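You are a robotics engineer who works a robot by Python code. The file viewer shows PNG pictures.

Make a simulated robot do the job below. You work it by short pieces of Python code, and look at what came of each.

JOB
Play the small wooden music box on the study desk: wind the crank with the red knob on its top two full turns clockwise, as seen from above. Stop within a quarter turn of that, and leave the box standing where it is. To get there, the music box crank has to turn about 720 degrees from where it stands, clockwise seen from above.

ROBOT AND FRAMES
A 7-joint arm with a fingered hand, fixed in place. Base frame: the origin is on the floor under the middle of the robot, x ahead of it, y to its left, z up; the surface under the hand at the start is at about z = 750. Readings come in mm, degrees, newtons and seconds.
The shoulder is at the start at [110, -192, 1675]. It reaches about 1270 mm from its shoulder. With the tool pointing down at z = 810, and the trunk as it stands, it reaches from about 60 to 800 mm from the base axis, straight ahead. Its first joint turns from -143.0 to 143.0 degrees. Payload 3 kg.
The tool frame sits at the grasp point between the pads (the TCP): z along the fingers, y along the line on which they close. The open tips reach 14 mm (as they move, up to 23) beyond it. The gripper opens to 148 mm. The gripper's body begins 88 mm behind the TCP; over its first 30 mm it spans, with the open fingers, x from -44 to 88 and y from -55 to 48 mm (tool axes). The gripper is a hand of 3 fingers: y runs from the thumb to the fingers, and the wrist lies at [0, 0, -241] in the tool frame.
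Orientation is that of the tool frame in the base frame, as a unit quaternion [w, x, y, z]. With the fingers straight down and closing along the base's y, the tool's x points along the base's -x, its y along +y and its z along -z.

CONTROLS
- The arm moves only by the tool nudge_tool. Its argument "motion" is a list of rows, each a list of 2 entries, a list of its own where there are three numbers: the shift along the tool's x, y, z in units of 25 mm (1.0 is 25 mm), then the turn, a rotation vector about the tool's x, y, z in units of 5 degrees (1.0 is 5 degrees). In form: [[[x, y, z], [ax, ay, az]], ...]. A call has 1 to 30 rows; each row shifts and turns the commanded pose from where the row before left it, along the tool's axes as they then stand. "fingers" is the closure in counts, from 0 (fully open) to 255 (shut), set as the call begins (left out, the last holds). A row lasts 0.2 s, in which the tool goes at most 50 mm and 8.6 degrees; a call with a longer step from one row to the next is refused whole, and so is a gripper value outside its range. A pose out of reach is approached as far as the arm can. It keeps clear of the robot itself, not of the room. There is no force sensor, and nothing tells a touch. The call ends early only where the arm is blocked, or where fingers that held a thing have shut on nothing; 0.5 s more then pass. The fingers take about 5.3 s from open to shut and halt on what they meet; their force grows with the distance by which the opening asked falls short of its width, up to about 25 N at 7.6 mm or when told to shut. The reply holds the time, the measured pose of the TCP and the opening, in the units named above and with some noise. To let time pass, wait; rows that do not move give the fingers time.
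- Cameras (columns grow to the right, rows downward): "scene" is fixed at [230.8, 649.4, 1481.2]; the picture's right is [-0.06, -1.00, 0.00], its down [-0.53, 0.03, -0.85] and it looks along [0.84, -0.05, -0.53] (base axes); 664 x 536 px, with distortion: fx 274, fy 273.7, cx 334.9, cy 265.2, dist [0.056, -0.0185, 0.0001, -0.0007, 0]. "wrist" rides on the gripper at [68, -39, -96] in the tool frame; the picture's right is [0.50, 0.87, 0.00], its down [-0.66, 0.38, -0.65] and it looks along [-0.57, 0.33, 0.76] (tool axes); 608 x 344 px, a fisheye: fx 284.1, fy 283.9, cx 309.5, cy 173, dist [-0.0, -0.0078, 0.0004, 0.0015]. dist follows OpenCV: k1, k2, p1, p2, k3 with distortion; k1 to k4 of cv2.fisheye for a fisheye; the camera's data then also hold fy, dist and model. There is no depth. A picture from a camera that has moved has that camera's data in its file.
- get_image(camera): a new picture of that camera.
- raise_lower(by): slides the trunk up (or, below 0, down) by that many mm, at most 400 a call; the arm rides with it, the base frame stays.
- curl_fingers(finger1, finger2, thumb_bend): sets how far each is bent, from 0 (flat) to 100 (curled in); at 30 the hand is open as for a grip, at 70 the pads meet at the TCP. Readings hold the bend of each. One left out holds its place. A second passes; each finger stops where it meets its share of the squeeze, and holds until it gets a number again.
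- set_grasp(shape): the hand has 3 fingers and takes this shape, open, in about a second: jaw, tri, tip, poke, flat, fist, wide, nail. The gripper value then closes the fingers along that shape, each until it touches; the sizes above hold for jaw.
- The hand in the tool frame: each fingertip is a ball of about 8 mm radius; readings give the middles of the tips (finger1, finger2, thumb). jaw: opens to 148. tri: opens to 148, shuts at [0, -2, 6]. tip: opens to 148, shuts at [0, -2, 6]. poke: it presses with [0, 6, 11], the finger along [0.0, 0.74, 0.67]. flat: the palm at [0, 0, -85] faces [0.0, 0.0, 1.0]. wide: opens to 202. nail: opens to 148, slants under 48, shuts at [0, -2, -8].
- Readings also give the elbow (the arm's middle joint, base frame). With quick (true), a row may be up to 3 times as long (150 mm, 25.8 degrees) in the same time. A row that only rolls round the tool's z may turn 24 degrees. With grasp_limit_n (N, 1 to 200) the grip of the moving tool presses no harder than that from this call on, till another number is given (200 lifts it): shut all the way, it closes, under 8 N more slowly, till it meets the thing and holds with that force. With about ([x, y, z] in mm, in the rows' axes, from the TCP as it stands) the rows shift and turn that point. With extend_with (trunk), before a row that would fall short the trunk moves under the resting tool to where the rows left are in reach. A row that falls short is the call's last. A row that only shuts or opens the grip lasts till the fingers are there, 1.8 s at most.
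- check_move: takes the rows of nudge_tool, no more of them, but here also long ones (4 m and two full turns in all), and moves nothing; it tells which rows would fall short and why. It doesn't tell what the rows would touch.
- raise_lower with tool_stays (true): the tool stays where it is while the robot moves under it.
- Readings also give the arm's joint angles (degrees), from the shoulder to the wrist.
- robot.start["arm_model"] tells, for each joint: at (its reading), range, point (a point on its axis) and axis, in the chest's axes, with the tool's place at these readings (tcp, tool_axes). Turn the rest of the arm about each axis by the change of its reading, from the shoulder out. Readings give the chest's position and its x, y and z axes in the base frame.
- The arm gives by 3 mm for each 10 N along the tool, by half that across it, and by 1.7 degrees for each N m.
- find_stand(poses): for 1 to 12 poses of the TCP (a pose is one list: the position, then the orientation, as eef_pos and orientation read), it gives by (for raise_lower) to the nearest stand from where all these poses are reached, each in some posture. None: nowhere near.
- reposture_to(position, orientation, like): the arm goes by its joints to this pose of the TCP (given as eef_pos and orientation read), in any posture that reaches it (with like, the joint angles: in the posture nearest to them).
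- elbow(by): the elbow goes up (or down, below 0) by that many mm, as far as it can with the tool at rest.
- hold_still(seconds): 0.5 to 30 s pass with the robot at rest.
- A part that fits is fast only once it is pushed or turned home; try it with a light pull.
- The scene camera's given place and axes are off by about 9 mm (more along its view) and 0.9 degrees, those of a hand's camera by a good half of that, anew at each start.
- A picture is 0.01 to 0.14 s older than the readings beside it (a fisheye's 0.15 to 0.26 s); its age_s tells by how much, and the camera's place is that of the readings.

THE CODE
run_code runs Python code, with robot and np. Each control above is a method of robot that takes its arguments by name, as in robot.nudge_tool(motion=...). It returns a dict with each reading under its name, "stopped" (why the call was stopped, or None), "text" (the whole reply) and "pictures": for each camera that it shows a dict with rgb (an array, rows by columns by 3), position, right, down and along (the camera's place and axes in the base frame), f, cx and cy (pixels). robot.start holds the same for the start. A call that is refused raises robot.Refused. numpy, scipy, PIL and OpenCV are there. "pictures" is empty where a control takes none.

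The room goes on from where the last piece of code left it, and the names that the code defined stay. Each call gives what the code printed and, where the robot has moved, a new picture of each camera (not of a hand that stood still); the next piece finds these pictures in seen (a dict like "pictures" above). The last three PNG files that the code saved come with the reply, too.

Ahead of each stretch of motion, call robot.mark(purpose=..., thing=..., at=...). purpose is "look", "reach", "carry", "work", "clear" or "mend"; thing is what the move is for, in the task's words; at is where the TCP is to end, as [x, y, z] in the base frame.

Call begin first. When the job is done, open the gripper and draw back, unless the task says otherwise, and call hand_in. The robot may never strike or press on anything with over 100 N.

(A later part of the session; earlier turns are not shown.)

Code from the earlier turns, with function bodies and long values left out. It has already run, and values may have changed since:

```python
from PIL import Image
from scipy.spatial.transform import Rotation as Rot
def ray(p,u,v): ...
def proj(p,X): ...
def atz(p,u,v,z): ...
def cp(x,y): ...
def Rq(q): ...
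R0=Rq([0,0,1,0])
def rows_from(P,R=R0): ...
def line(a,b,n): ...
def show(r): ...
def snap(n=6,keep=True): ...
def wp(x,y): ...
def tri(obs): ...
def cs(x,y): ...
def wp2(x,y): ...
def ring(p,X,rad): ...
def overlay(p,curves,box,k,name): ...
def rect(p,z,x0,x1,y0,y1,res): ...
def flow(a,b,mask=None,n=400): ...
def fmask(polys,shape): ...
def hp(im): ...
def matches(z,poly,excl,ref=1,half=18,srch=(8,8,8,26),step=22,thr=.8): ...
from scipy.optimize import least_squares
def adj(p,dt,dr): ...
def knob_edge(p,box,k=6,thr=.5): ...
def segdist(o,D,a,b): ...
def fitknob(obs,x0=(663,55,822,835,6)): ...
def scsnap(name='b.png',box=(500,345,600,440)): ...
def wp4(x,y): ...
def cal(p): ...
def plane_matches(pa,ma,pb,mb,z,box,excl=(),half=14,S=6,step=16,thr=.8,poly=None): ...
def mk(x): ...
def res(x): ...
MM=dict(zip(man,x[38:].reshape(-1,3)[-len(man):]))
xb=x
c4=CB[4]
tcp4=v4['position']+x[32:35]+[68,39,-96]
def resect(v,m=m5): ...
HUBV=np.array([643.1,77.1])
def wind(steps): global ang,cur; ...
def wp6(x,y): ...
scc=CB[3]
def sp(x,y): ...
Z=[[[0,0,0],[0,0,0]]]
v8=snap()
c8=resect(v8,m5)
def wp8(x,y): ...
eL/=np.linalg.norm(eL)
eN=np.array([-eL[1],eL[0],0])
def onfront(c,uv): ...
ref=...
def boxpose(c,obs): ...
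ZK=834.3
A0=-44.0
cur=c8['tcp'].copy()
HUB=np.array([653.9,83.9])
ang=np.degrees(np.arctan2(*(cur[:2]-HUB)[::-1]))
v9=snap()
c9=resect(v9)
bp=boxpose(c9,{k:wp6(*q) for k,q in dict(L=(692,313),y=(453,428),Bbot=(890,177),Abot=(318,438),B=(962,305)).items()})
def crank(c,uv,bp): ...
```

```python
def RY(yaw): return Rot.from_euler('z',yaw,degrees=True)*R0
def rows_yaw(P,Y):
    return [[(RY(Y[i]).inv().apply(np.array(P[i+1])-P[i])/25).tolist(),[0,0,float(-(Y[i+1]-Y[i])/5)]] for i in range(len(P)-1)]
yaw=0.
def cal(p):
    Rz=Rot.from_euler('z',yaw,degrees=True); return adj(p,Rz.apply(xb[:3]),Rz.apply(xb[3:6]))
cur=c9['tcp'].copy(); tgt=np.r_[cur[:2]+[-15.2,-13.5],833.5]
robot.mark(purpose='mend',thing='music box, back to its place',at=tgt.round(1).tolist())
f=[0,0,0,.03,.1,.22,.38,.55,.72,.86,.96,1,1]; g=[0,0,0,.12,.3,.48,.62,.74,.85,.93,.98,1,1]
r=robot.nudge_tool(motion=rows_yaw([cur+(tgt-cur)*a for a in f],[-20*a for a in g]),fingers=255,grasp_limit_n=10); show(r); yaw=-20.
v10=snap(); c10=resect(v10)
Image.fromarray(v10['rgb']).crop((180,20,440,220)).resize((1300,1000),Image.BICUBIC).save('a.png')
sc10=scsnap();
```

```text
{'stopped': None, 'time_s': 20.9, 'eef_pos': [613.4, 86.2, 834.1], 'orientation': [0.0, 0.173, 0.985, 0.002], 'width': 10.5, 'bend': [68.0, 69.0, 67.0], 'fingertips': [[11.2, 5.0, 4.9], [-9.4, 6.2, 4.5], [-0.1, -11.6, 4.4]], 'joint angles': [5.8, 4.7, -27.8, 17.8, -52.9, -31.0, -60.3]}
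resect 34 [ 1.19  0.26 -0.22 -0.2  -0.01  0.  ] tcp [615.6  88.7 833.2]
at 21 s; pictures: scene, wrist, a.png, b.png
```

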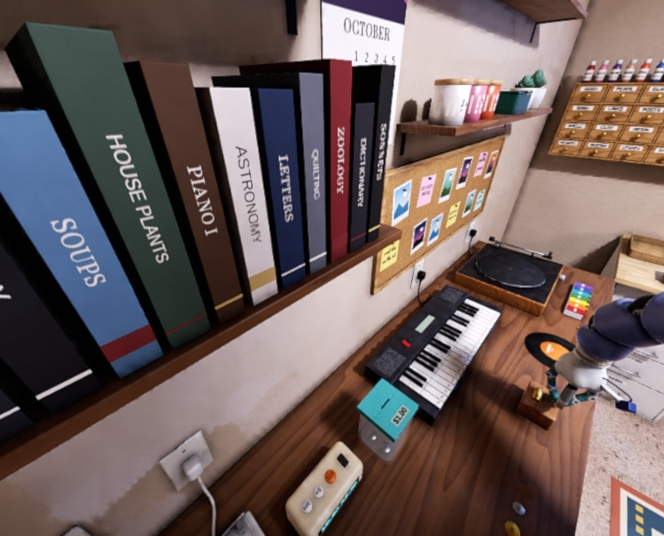

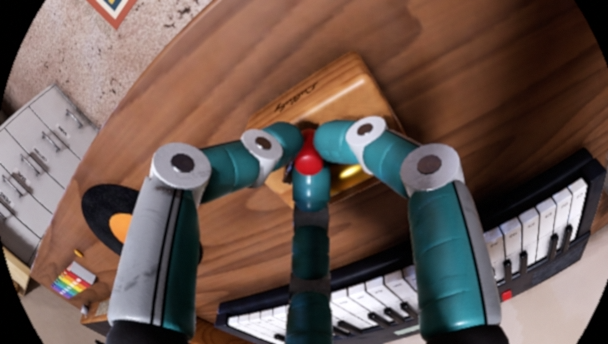

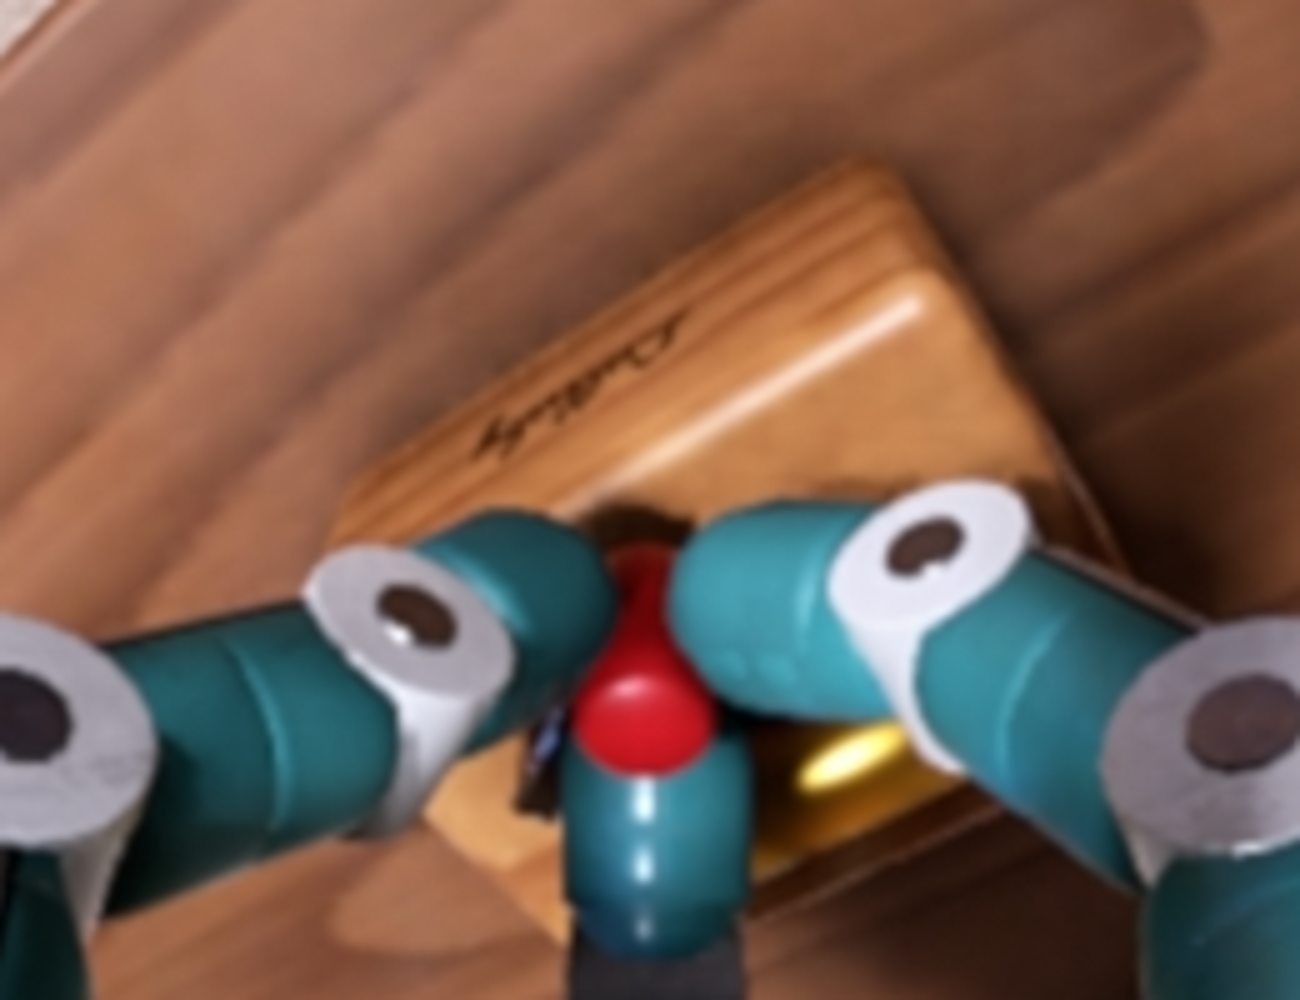

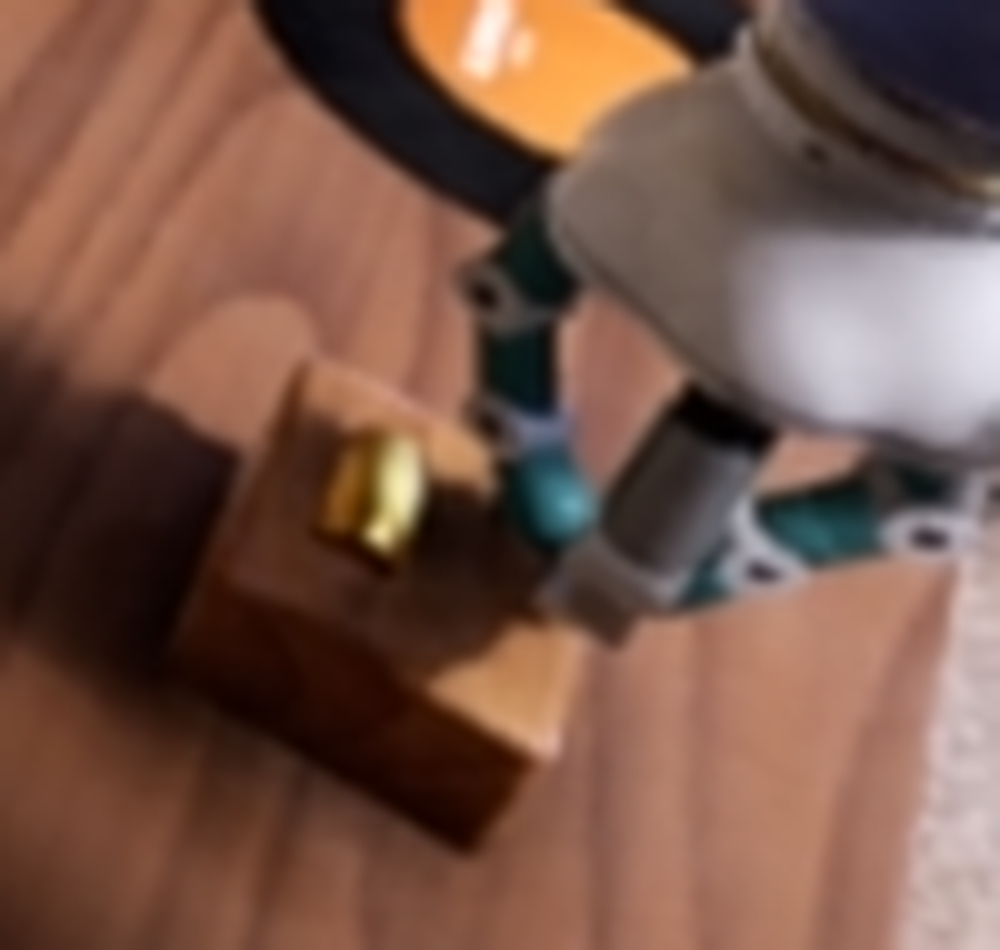

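```python
bp=boxpose(c10,{k:wp6(*q) for k,q in dict(L=(692,311),y=(473,460),Bbot=(875,150),Abot=(352,485),B=(938,268)).items()}); crank(c10,wp6(646,712),bp)
robot.mark(purpose='mend',thing='red knob of the music box crank',at=c10['tcp'].round(1).tolist())
r=robot.nudge_tool(motion=Z*2,fingers=236); show(r)
v11=snap(); c11=resect(v11)
Image.fromarray(v11['rgb']).crop((180,20,440,220)).resize((1300,1000),Image.BICUBIC).save('a.png')
sc11=scsnap();
```

```text
hub [643.3  81.4] yaw -0.5 centre shift [0.4 4.3 0. ] res [ 1.6 -1.6 -0.6 -0.3 -0.5  0.   0.3  0.6 -0.1  0.7]
knob [614.8  88.4 834.3] R 29.38 angle 166.3 wound mod 360 149.2
{'stopped': None, 'time_s': 21.6, 'eef_pos': [613.6, 85.8, 834.6], 'orientation': [0.0, 0.174, 0.985, 0.002], 'width': 11.4, 'bend': [67.0, 68.0, 67.0], 'fingertips': [[12.1, 6.1, 4.7], [-10.3, 7.4, 6.7], [0.1, -13.5, 6.1]], 'joint angles': [5.7, 4.7, -27.8, 17.8, -53.0, -31.0, -60.3]}
resect 34 [ 1.31  0.63 -0.36 -0.24 -0.03  0.  ] tcp [616.   88.5 833.6]
at 22 s; pictures: scene, wrist, a.png, b.png
```

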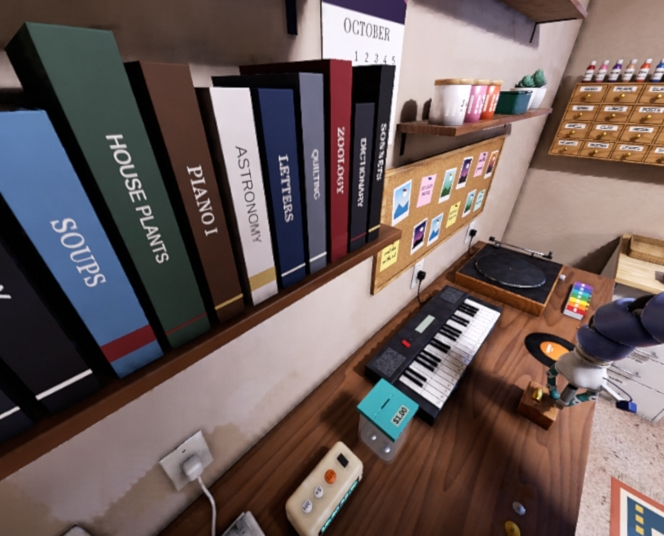

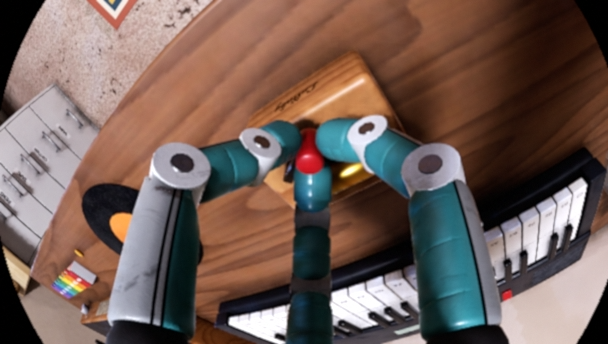

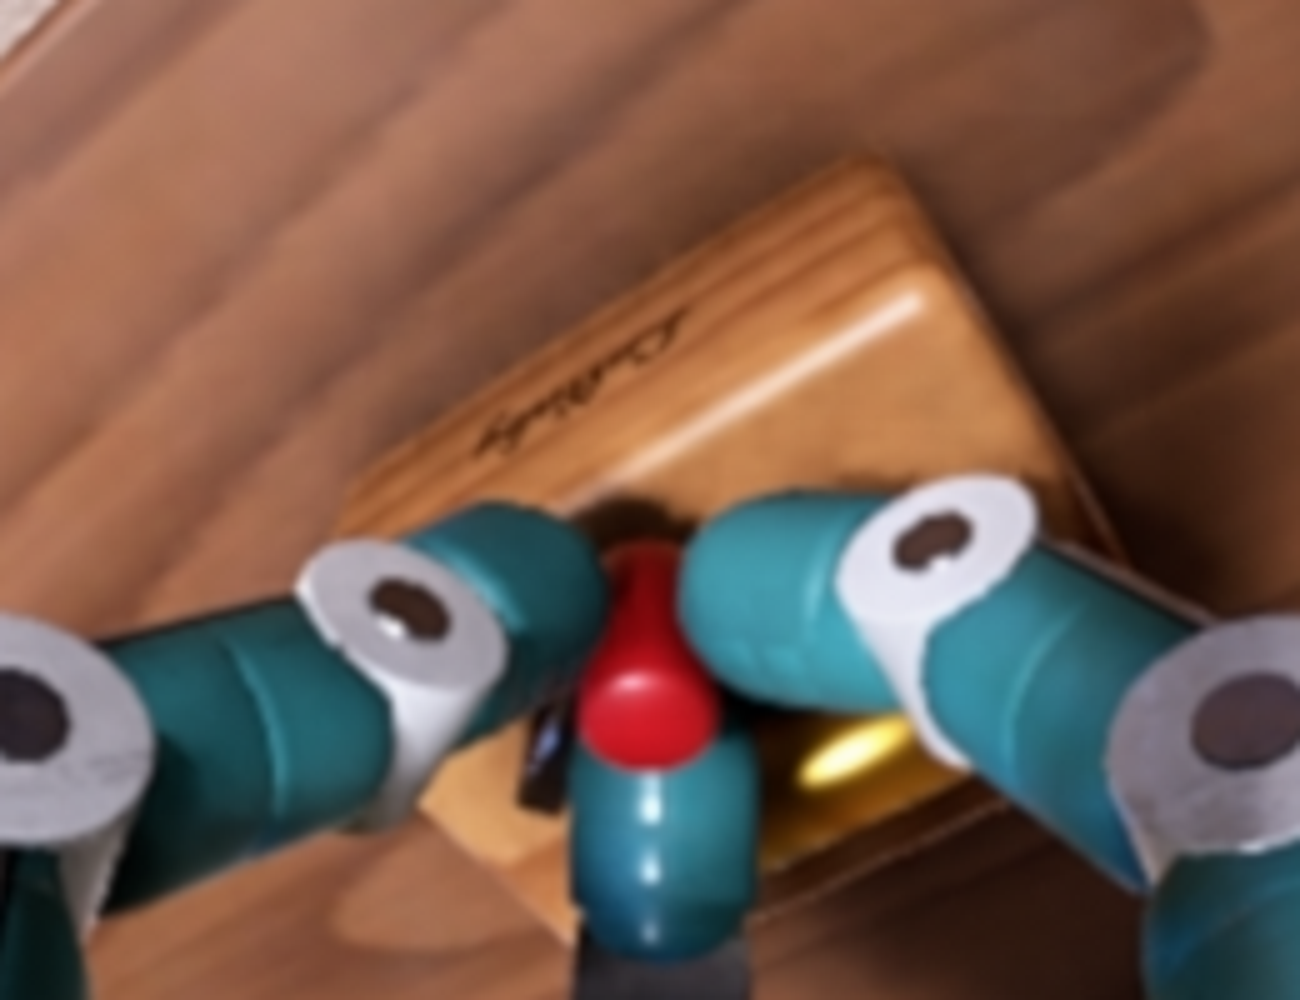

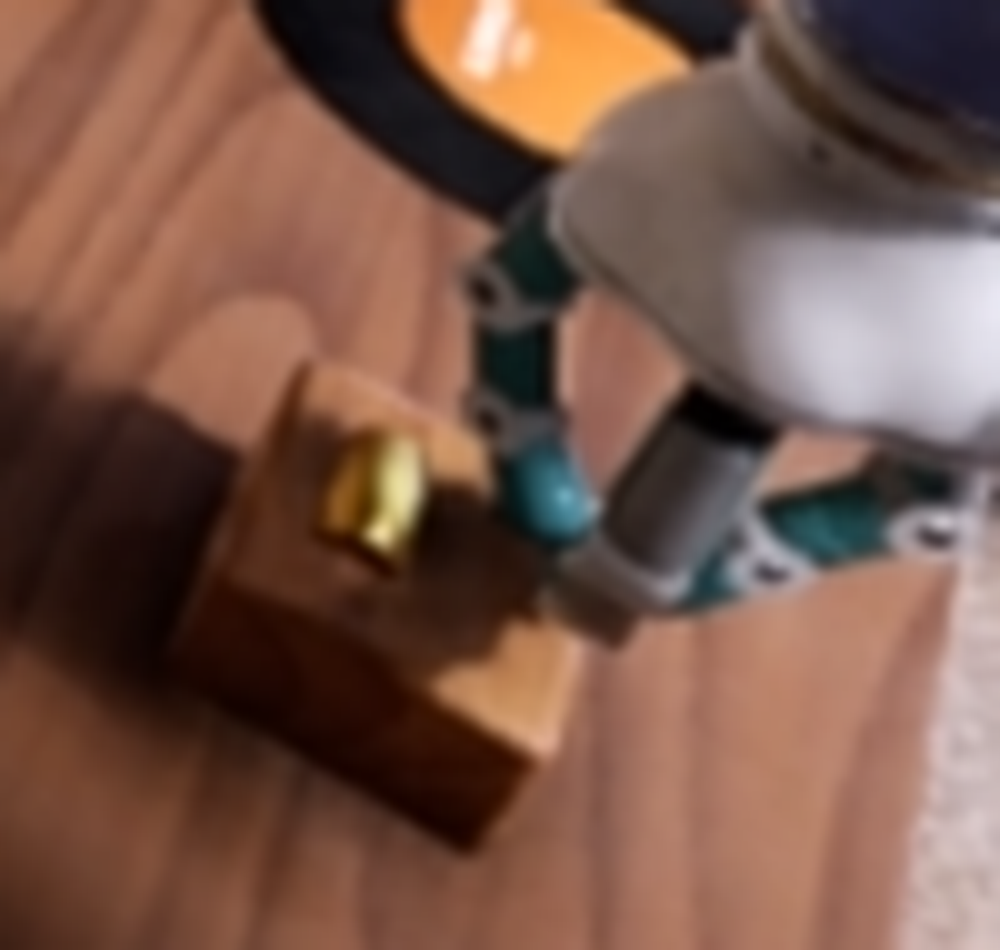

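```python
bp=boxpose(c11,{k:wp6(*q) for k,q in dict(L=(694,309),y=(473,458),Bbot=(875,149),Abot=(352,483),B=(938,266)).items()}); crank(c11,wp6(650,706),bp)
def recentre(c,bp):
    global cur,HUB,ang
    cur=c['tcp'].copy(); kn=atz(c,*wp6(645,710),ZK+cur[2]-833.7)
    HUB=cur[:2]+HUBV+bp[:2]-kn[:2]; a=np.degrees(np.arctan2(*(cur[:2]-HUB)[::-1])); ang+=(a-ang+180)%360-180
    print('HUB',HUB.round(1),'ang',round(ang,1),'r',np.linalg.norm(cur[:2]-HUB).round(1))
def rows_from(P,R=None):
    P=np.array(P,float); R=RY(yaw)
    return [[(R.inv().apply(b-a)/25).tolist(),[0,0,0]] for a,b in zip(P[:-1],P[1:])]
recentre(c11,bp); RC=29.7; ZC=833.5
r=wind([4,8,10,10,10,10,6,2,0])
v12=snap(); c12=resect(v12)
Image.fromarray(v12['rgb']).crop((180,20,440,220)).resize((1300,1000),Image.BICUBIC).save('a.png')
sc12=scsnap();
```

```text
hub [643.6  81.1] yaw -0.6 centre shift [0.7 4.1 0. ] res [ 1.3 -1.5 -0.6 -0.3 -0.4  0.   0.3  0.5 -0.2  0.8]
knob [614.8  88.5 834.3] R 29.79 angle 165.7 wound mod 360 149.7
HUB [644.3  81.5] ang -193.9 r 29.2
{'stopped': None, 'time_s': 24.0, 'eef_pos': [634.8, 108.2, 833.8], 'orientation': [-0.001, 0.175, 0.985, 0.001], 'width': 11.1, 'bend': [68.0, 69.0, 67.0], 'fingertips': [[11.0, 5.6, 5.5], [-8.5, 6.2, 4.9], [0.1, -13.5, 6.1]], 'joint angles': [7.7, 6.4, -27.4, 15.4, -50.4, -30.5, -54.6]}
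aim [636.1 110.1 833.5] -253.90683027206128
resect 45 [ 1.1   1.55  0.6  -0.02 -0.11  0.03] tcp [636.  107.8 833.2]
at 24 s; pictures: scene, wrist, a.png, b.png
```

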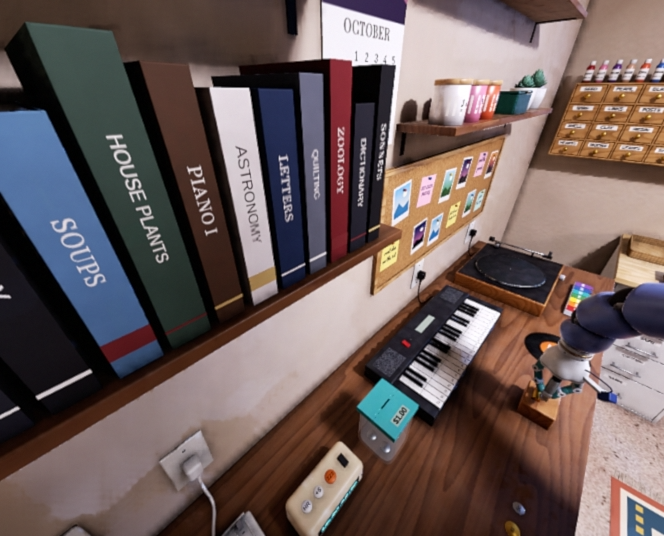

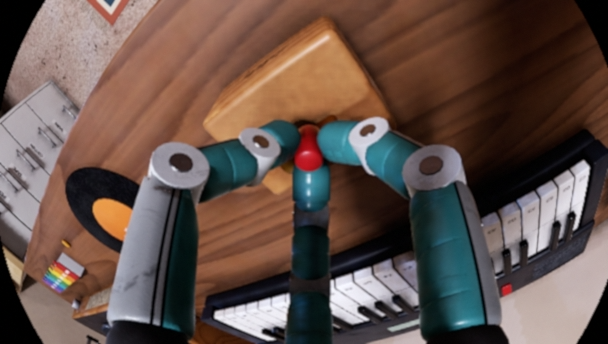

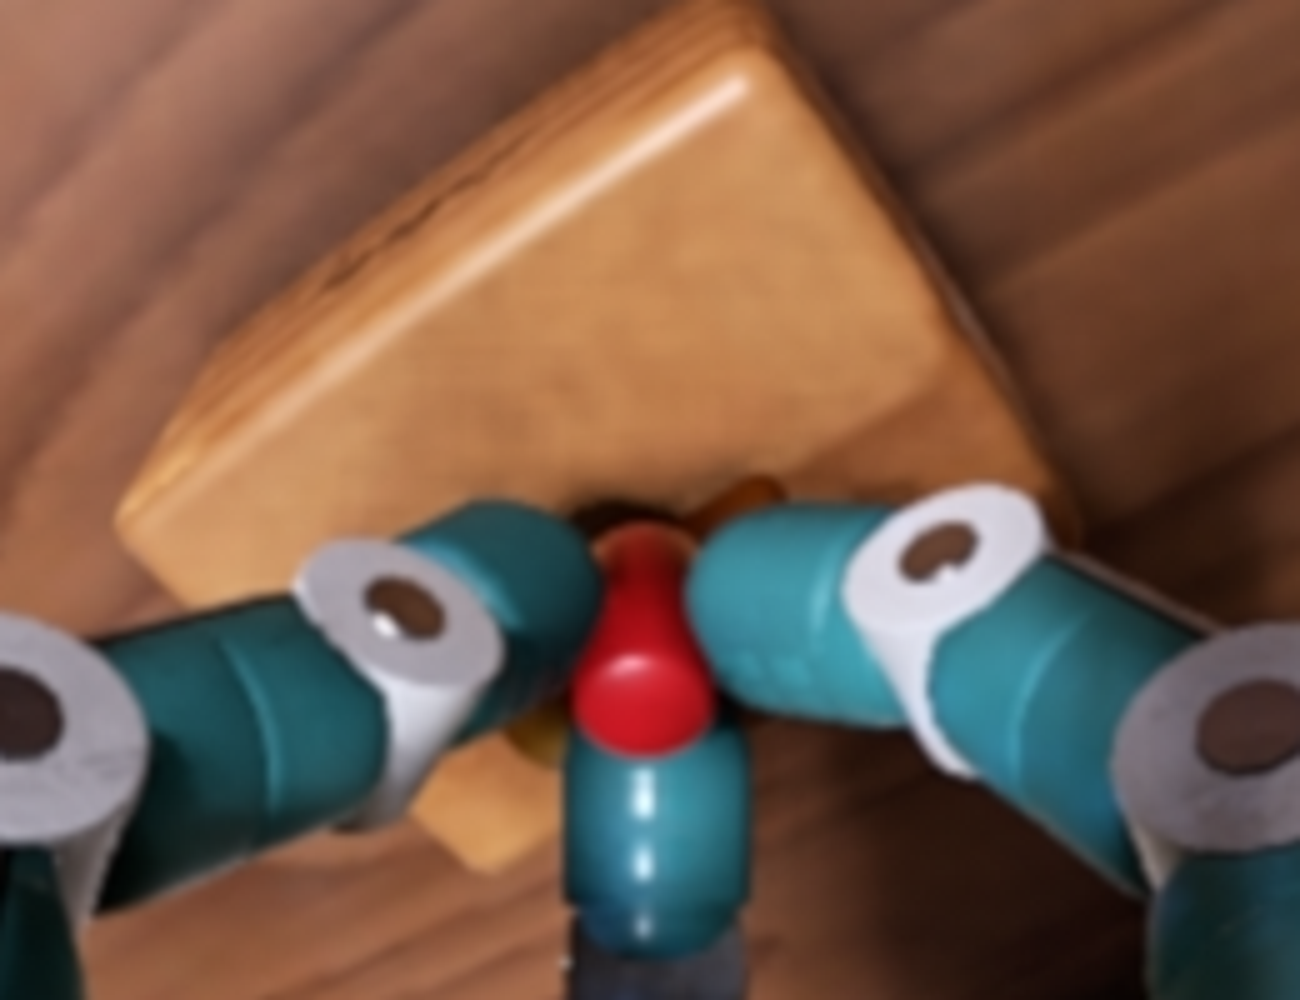

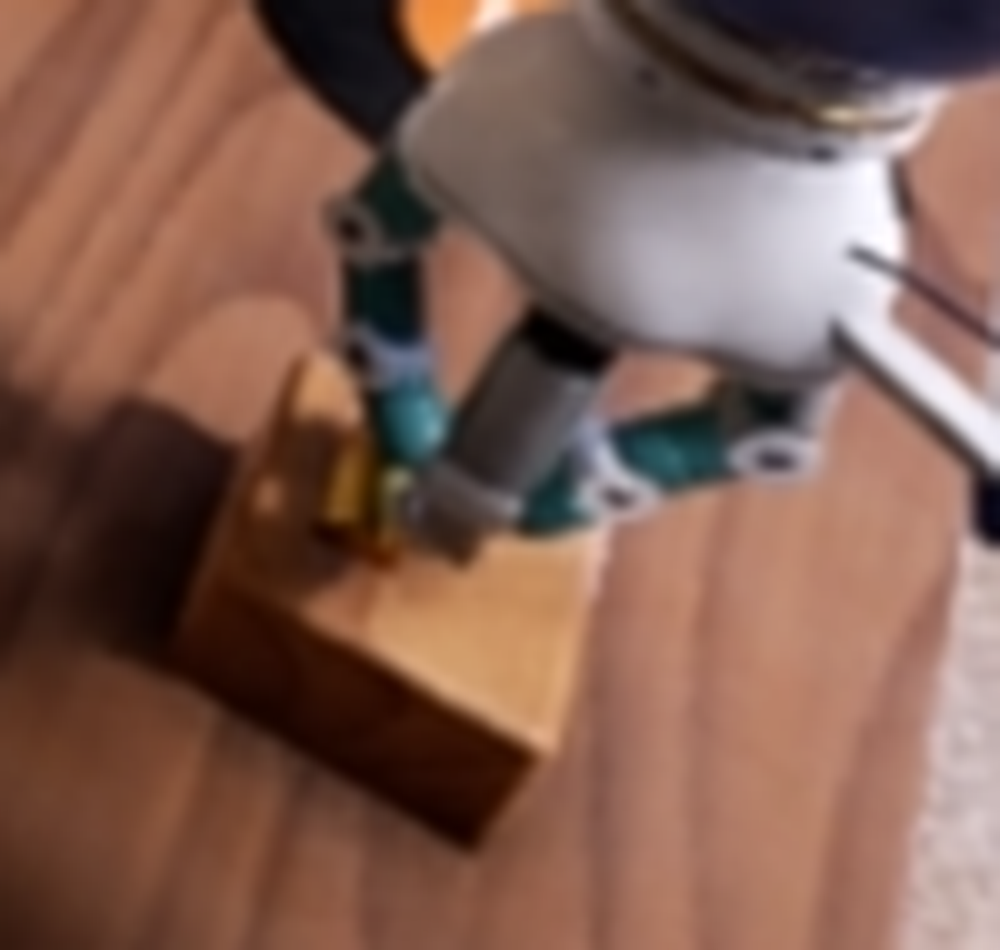

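```python
bp=boxpose(c12,{k:wp6(*q) for k,q in dict(A=(108,522),B=(755,40),D=(485,882),drumcorner=(772,472),Abot=(215,352)).items()}); crank(c12,wp6(643,691),bp)
print(HUB,cur,ang)
recentre(c12,bp)
```

```text
hub [644.8  80.5] yaw 0.6 centre shift [1.5 3.3 0. ] res [-2.7  0.7  1.3 -0.8 -1.1  1.3  0.1 -0.9  0.9  1.3]
knob [633.  106.8 834.3] R 28.86 angle 114.3 wound mod 360 202.4
[644.32027378  81.53626492] [636.08743033 110.07238744 833.5       ] -253.90683027206128
HUB [645.5  80.9] ang -250.5 r 28.5
at 24 s; pictures: none, as the robot has not moved
```

```python
HUB=cur[:2]+[9.0,-27.5]; ang=np.degrees(np.arctan2(27.5,-9.0))-360
r=wind([5]+[10]*14+[8,4,1,0])
v13=snap(); c13=resect(v13)
def wp0(x,y): return (200+x/5-.5,y/5-.5)
Image.fromarray(v13['rgb']).crop((200,0,500,200)).resize((1500,1000),Image.BICUBIC).save('a.png')
sc13=scsnap();
```

```text
{'stopped': None, 'time_s': 28.5, 'eef_pos': [664.1, 56.2, 835.7], 'orientation': [0.0, 0.173, 0.985, 0.001], 'width': 10.4, 'bend': [70.0, 68.0, 67.0], 'fingertips': [[10.1, 1.9, 3.5], [-8.7, 8.3, 5.2], [-0.6, -13.3, 6.0]], 'joint angles': [10.3, 6.8, -25.9, 16.0, -47.4, -31.1, -60.0]}
aim [664.1  57.6 833.5] -409.87813975209866
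resect 21 [ 0.18  0.66 -1.29  0.   -0.16 -0.03] tcp [663.1  57.3 835. ]
at 28 s; pictures: scene, wrist, a.png, b.png
```

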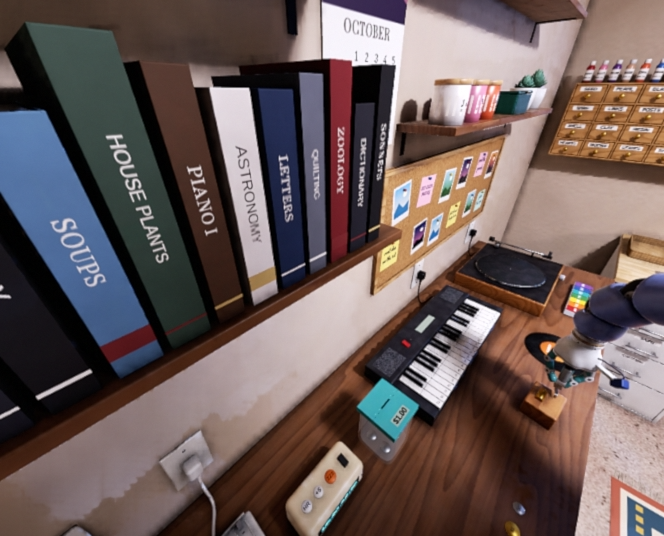

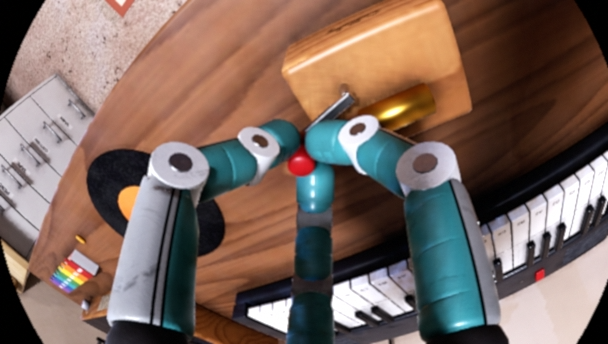

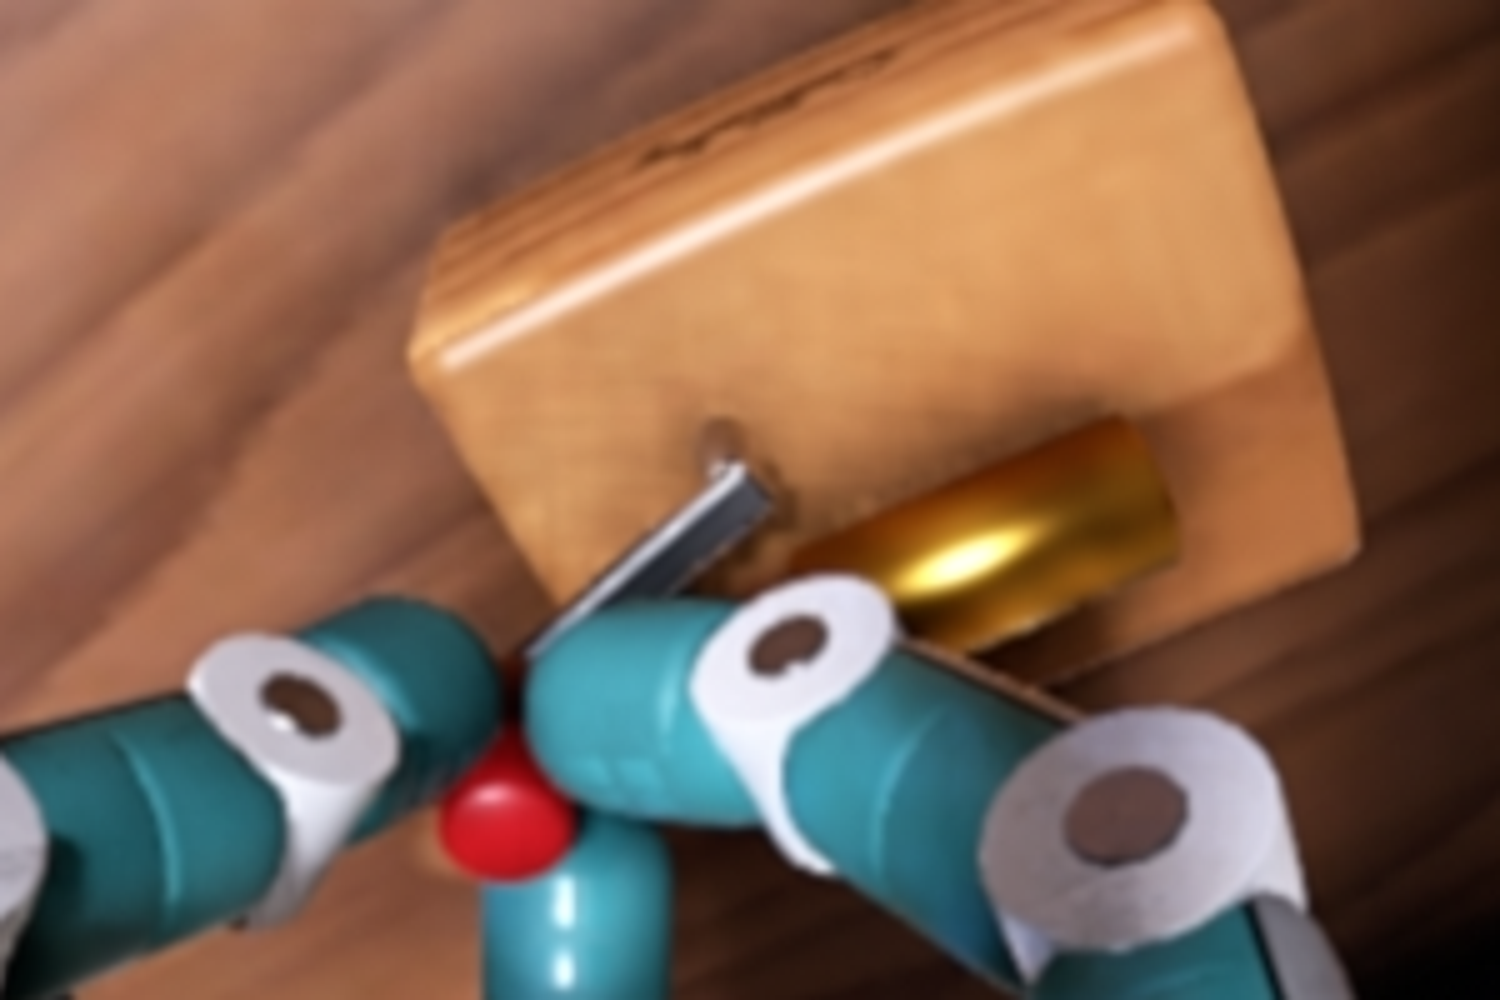

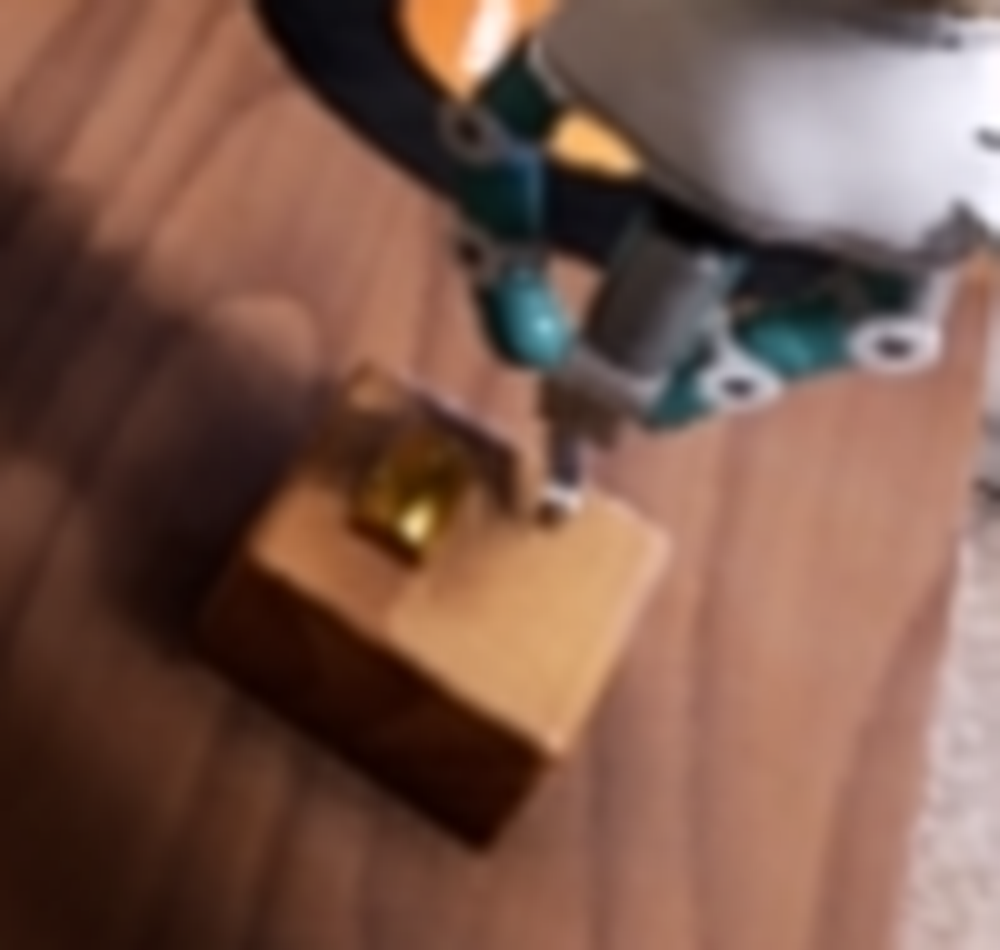

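```python
ref['C']=MM['B']+MM['D']-MM['A']
bp=boxpose(c13,{k:wp0(*q) for k,q in dict(A=(402,352),B=(1213,-2),C=(1366,555),drumcorner=(1128,412),Abot=(445,222),shaftbase=(720,443),L=(900,50),y=(628,172)).items()}); crank(c13,wp0(507,820),bp)
print('arm hub',atz(c13,*wp0(738,500),812))
print(HUB,cur,ang)
recentre(c13,bp)
for n,b,z in [('D',(360,365),801),('C',(248,552),801),('B',(556,758),800),('A',(672,538),801),('Bbot',(482,850),752.9),('Cbot',(195,635),752.9)]:
    print(n,atz(scc,*sp(*b),z).round(1))
L=[np.array(Image.fromarray(v['rgb']).crop((240,105,385,225)).resize((725,600),Image.BICUBIC)) for v in (v8,v11,v12,v13)]
Image.fromarray(np.vstack([np.hstack(L[:2]),np.hstack(L[2:])])).save('a.png')
```

```text
hub [640.7  70.4] yaw -6.4 centre shift [ 0.1 -6.1  0. ] res [-1.8 -0.   0.3 -0.8  0.6  0.7 -1.3  0.3 -0.5  3.9  0.3  0.8  0.8 -1.4
  1.  -0.6]
knob [665.1  54.  834.3] R 29.37 angle -34.0 wound mod 360 343.6
arm hub [641.77806551  71.37482067 812.        ]
[644.9867192   80.26664234] [664.12585735  57.5557773  833.5       ] -409.87813975209866
HUB [641.4  70.9] ang -391.9 r 25.6
D [686.6  85.1 801. ]
C [635.1 148.9 801. ]
B [582.7 108.8 800. ]
A [635.6  40.3 801. ]
Bbot [586.3 105.8 752.9]
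Cbot [642.1 142.1 752.9]
at 28 s; pictures: a.png
```

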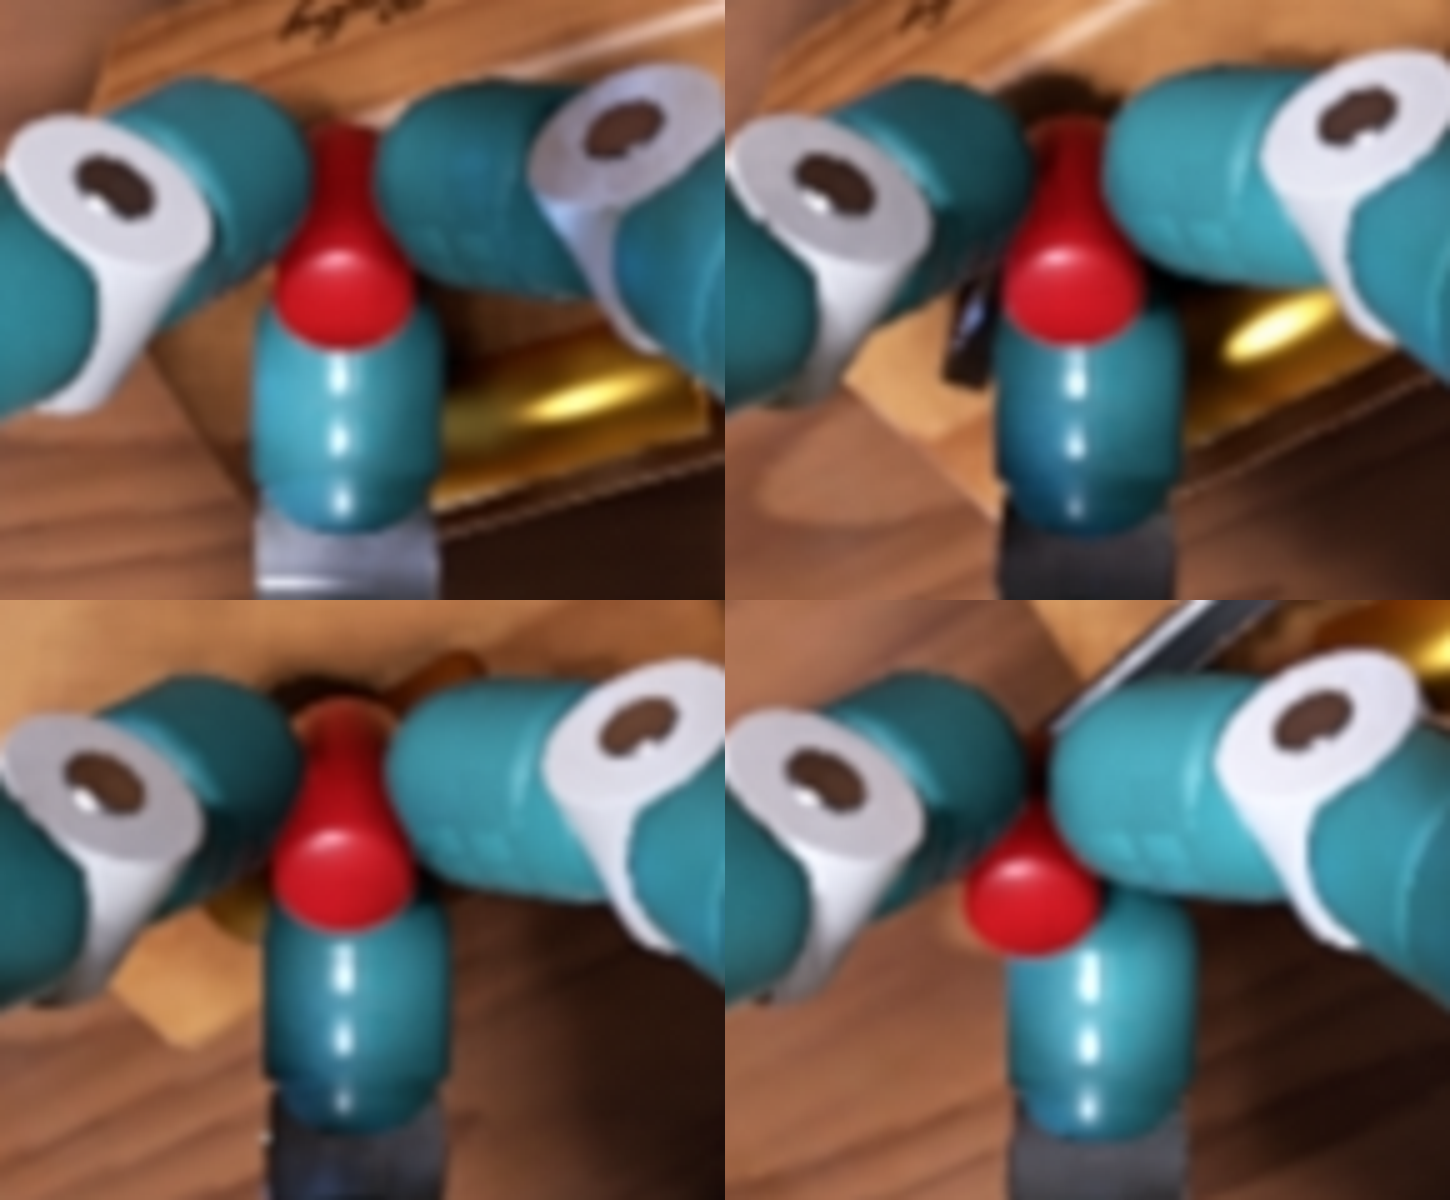

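```python
RC=29.6; ZC=833.8
def circ(a): return np.r_[HUB+RC*np.array([np.cos(np.radians(a)),np.sin(np.radians(a))]),ZC]
def plan(steps,turns,nb=3):
    P=[cur.copy()]; Y=[yaw]; a=ang; e=cur-circ(ang)
    for i,(st,t) in enumerate(zip(steps,turns)):
        a-=st; P.append(circ(a)+e*max(0,1-(i+1)/nb)); Y.append(Y[-1]-t)
    return P,Y,a
def wind2(steps,turns,nb=3,**kw):
    global cur,ang,yaw
    P,Y,a=plan(steps,turns,nb)
    robot.mark(purpose='work',thing='music box crank with the red knob',at=P[-1].round(1).tolist())
    r=robot.nudge_tool(motion=rows_yaw(P,Y),**kw); show(r); cur=P[-1]; ang=a; yaw=Y[-1]; print('aim',cur.round(1),ang,yaw); return r
P,Y,a=plan([38,38,0]+[20]*15,[0,0,-60]+[19]*15)
ck=robot.check_move(motion=rows_yaw(P,Y))['text']; print(ck)
if ck.startswith('every row'):
    r=wind2([0,2,6,10,10,10,10,10,9,6,3,0,0,0,0],[0]*9+[-3,-8,-18,-20,-11,0],fingers=230)
    v14=snap(); c14=resect(v14)
    Image.fromarray(v14['rgb']).crop((160,0,460,220)).resize((1500,1100),Image.BICUBIC).save('a.png')
    sc14=scsnap();
```

```text
every row is in reach
fingertips at the last pose, as now bent (base frame): [[663.0, 39.0, 829.0], [649.0, 54.0, 828.0], [673.0, 55.0, 827.0]]
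{'stopped': None, 'time_s': 31.9, 'eef_pos': [630.9, 41.7, 834.5], 'orientation': [-0.001, -0.342, 0.94, 0.002], 'width': 14.0, 'bend': [67.0, 68.0, 66.0], 'fingertips': [[13.1, 6.0, 4.2], [-10.5, 6.7, 4.5], [-0.3, -14.2, 5.0]], 'joint angles': [5.2, 5.1, -25.0, 19.0, -47.8, -32.1, -124.7]}
aim [632.3  42.7 833.8] -467.9190357439118 40.0
resect 4 [ 1.39  4.12 -1.64  0.14  0.14 -0.26] tcp [633.5  47.3 831.6]
at 32 s; pictures: scene, wrist, a.png, b.png
```

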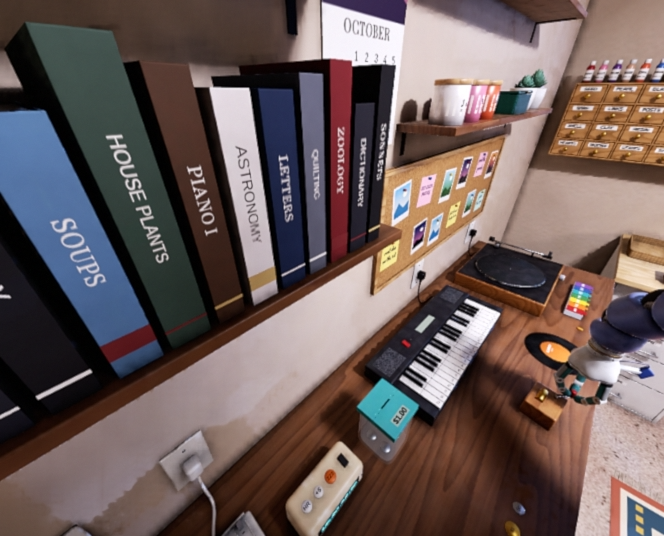

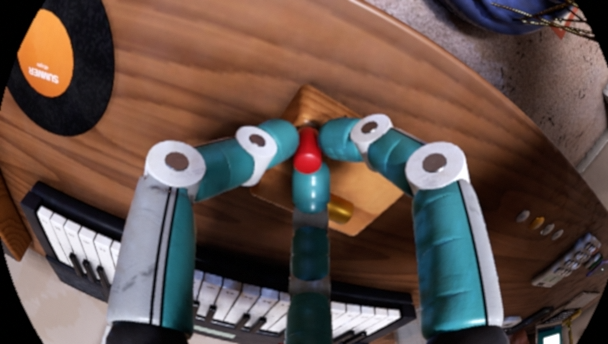

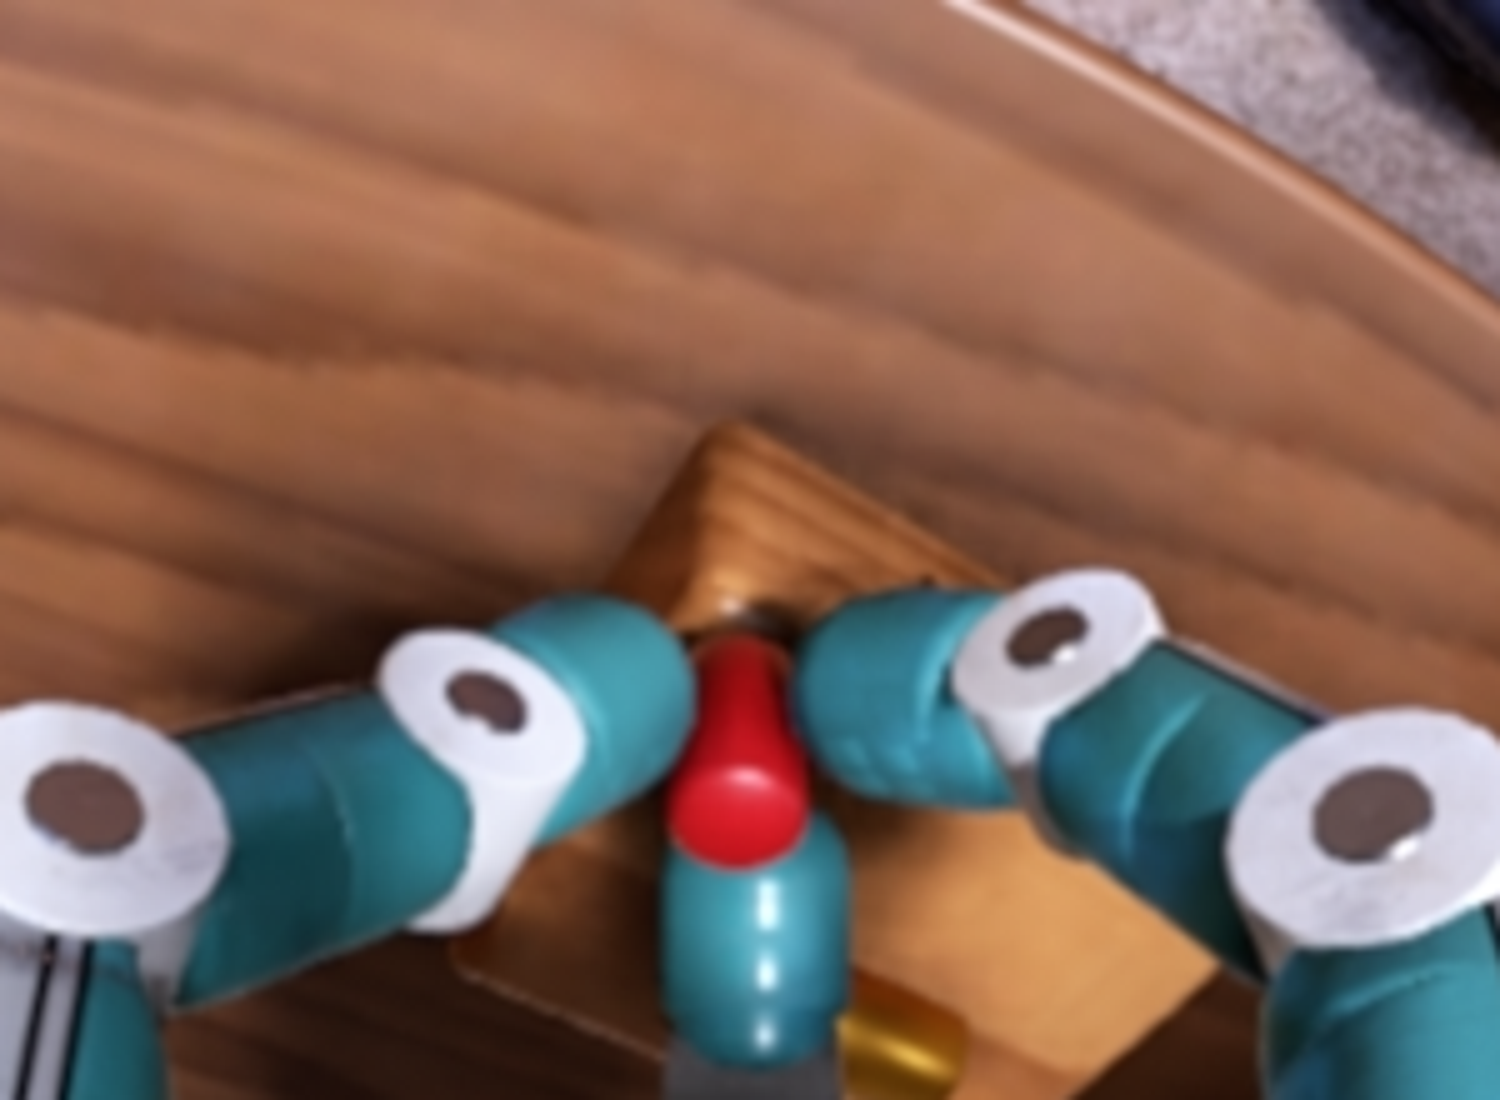

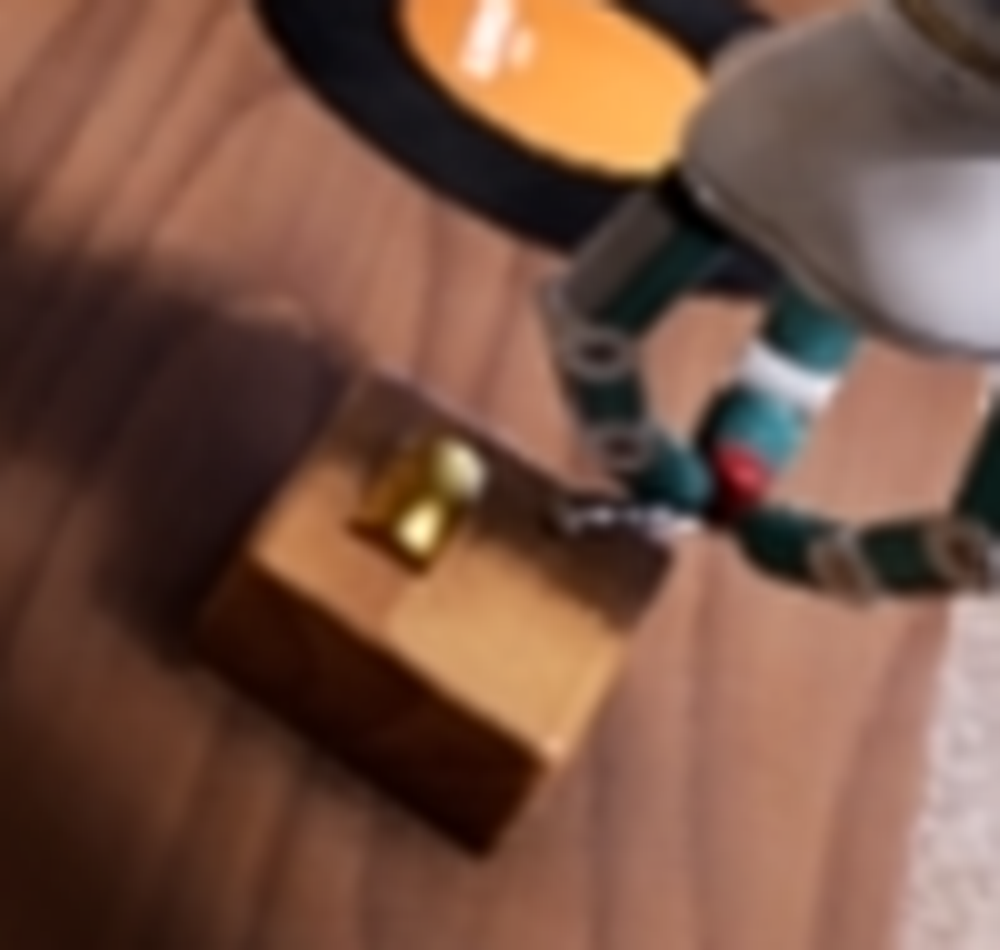

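```python
def wpx(x,y): return (160+x/5-.5,y/5-.5)
def withtcp(v):
    q=cal(v); Bq=np.array([q[k] for k in('right','down','along')]); B4=np.array([c4[k] for k in('right','down','along')])
    q['tcp']=q['position']+Bq.T@(B4@(tcp4-c4['position'])); print('tcp',q['tcp'].round(1)); return q
c14=withtcp(v14)
bp=boxpose(c14,{k:wpx(*q) for k,q in dict(Abot=(732,418),D=(445,968),C=(972,1188),y=(922,575)).items()}); crank(c14,wpx(738,803),bp)
old=(cur.copy(),HUB.copy(),ang); recentre(c14,bp); print('hub-tcp old/new',old[1]-old[0][:2],HUB-cur[:2])
dis=(HUB-cur[:2])-(old[1]-old[0][:2]); cur,HUB,ang=old
if np.linalg.norm(dis)<3:
    HUB=HUB+dis/2
    r=wind2([4,8,10,10]+[9]*12+[6,3,1,0],[0,3,6,8]+[8.5]*12+[6,3,1,0])
    v15=snap(); c15=withtcp(v15)
    Image.fromarray(v15['rgb']).crop((160,0,520,260)).resize((1440,1040),Image.BICUBIC).save('a.png')
    sc15=scsnap();
```

```text
tcp [632.   43.1 833.1]
hub [636.4  68.7] yaw -8.0 centre shift [-3.7 -7.7  0. ] res [-0.6 -1.6  0.8 -0.2 -0.1  0.1 -0.1  1.5]
knob [632.2  41.  834.3] R 28.08 angle -98.6 wound mod 360 46.6
HUB [636.3  69.5] ang -459.3 r 26.8
hub-tcp old/new [ 9.10711355 28.16417019] [ 4.30896196 26.44890047]
at 32 s; pictures: none, as the robot has not moved
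```

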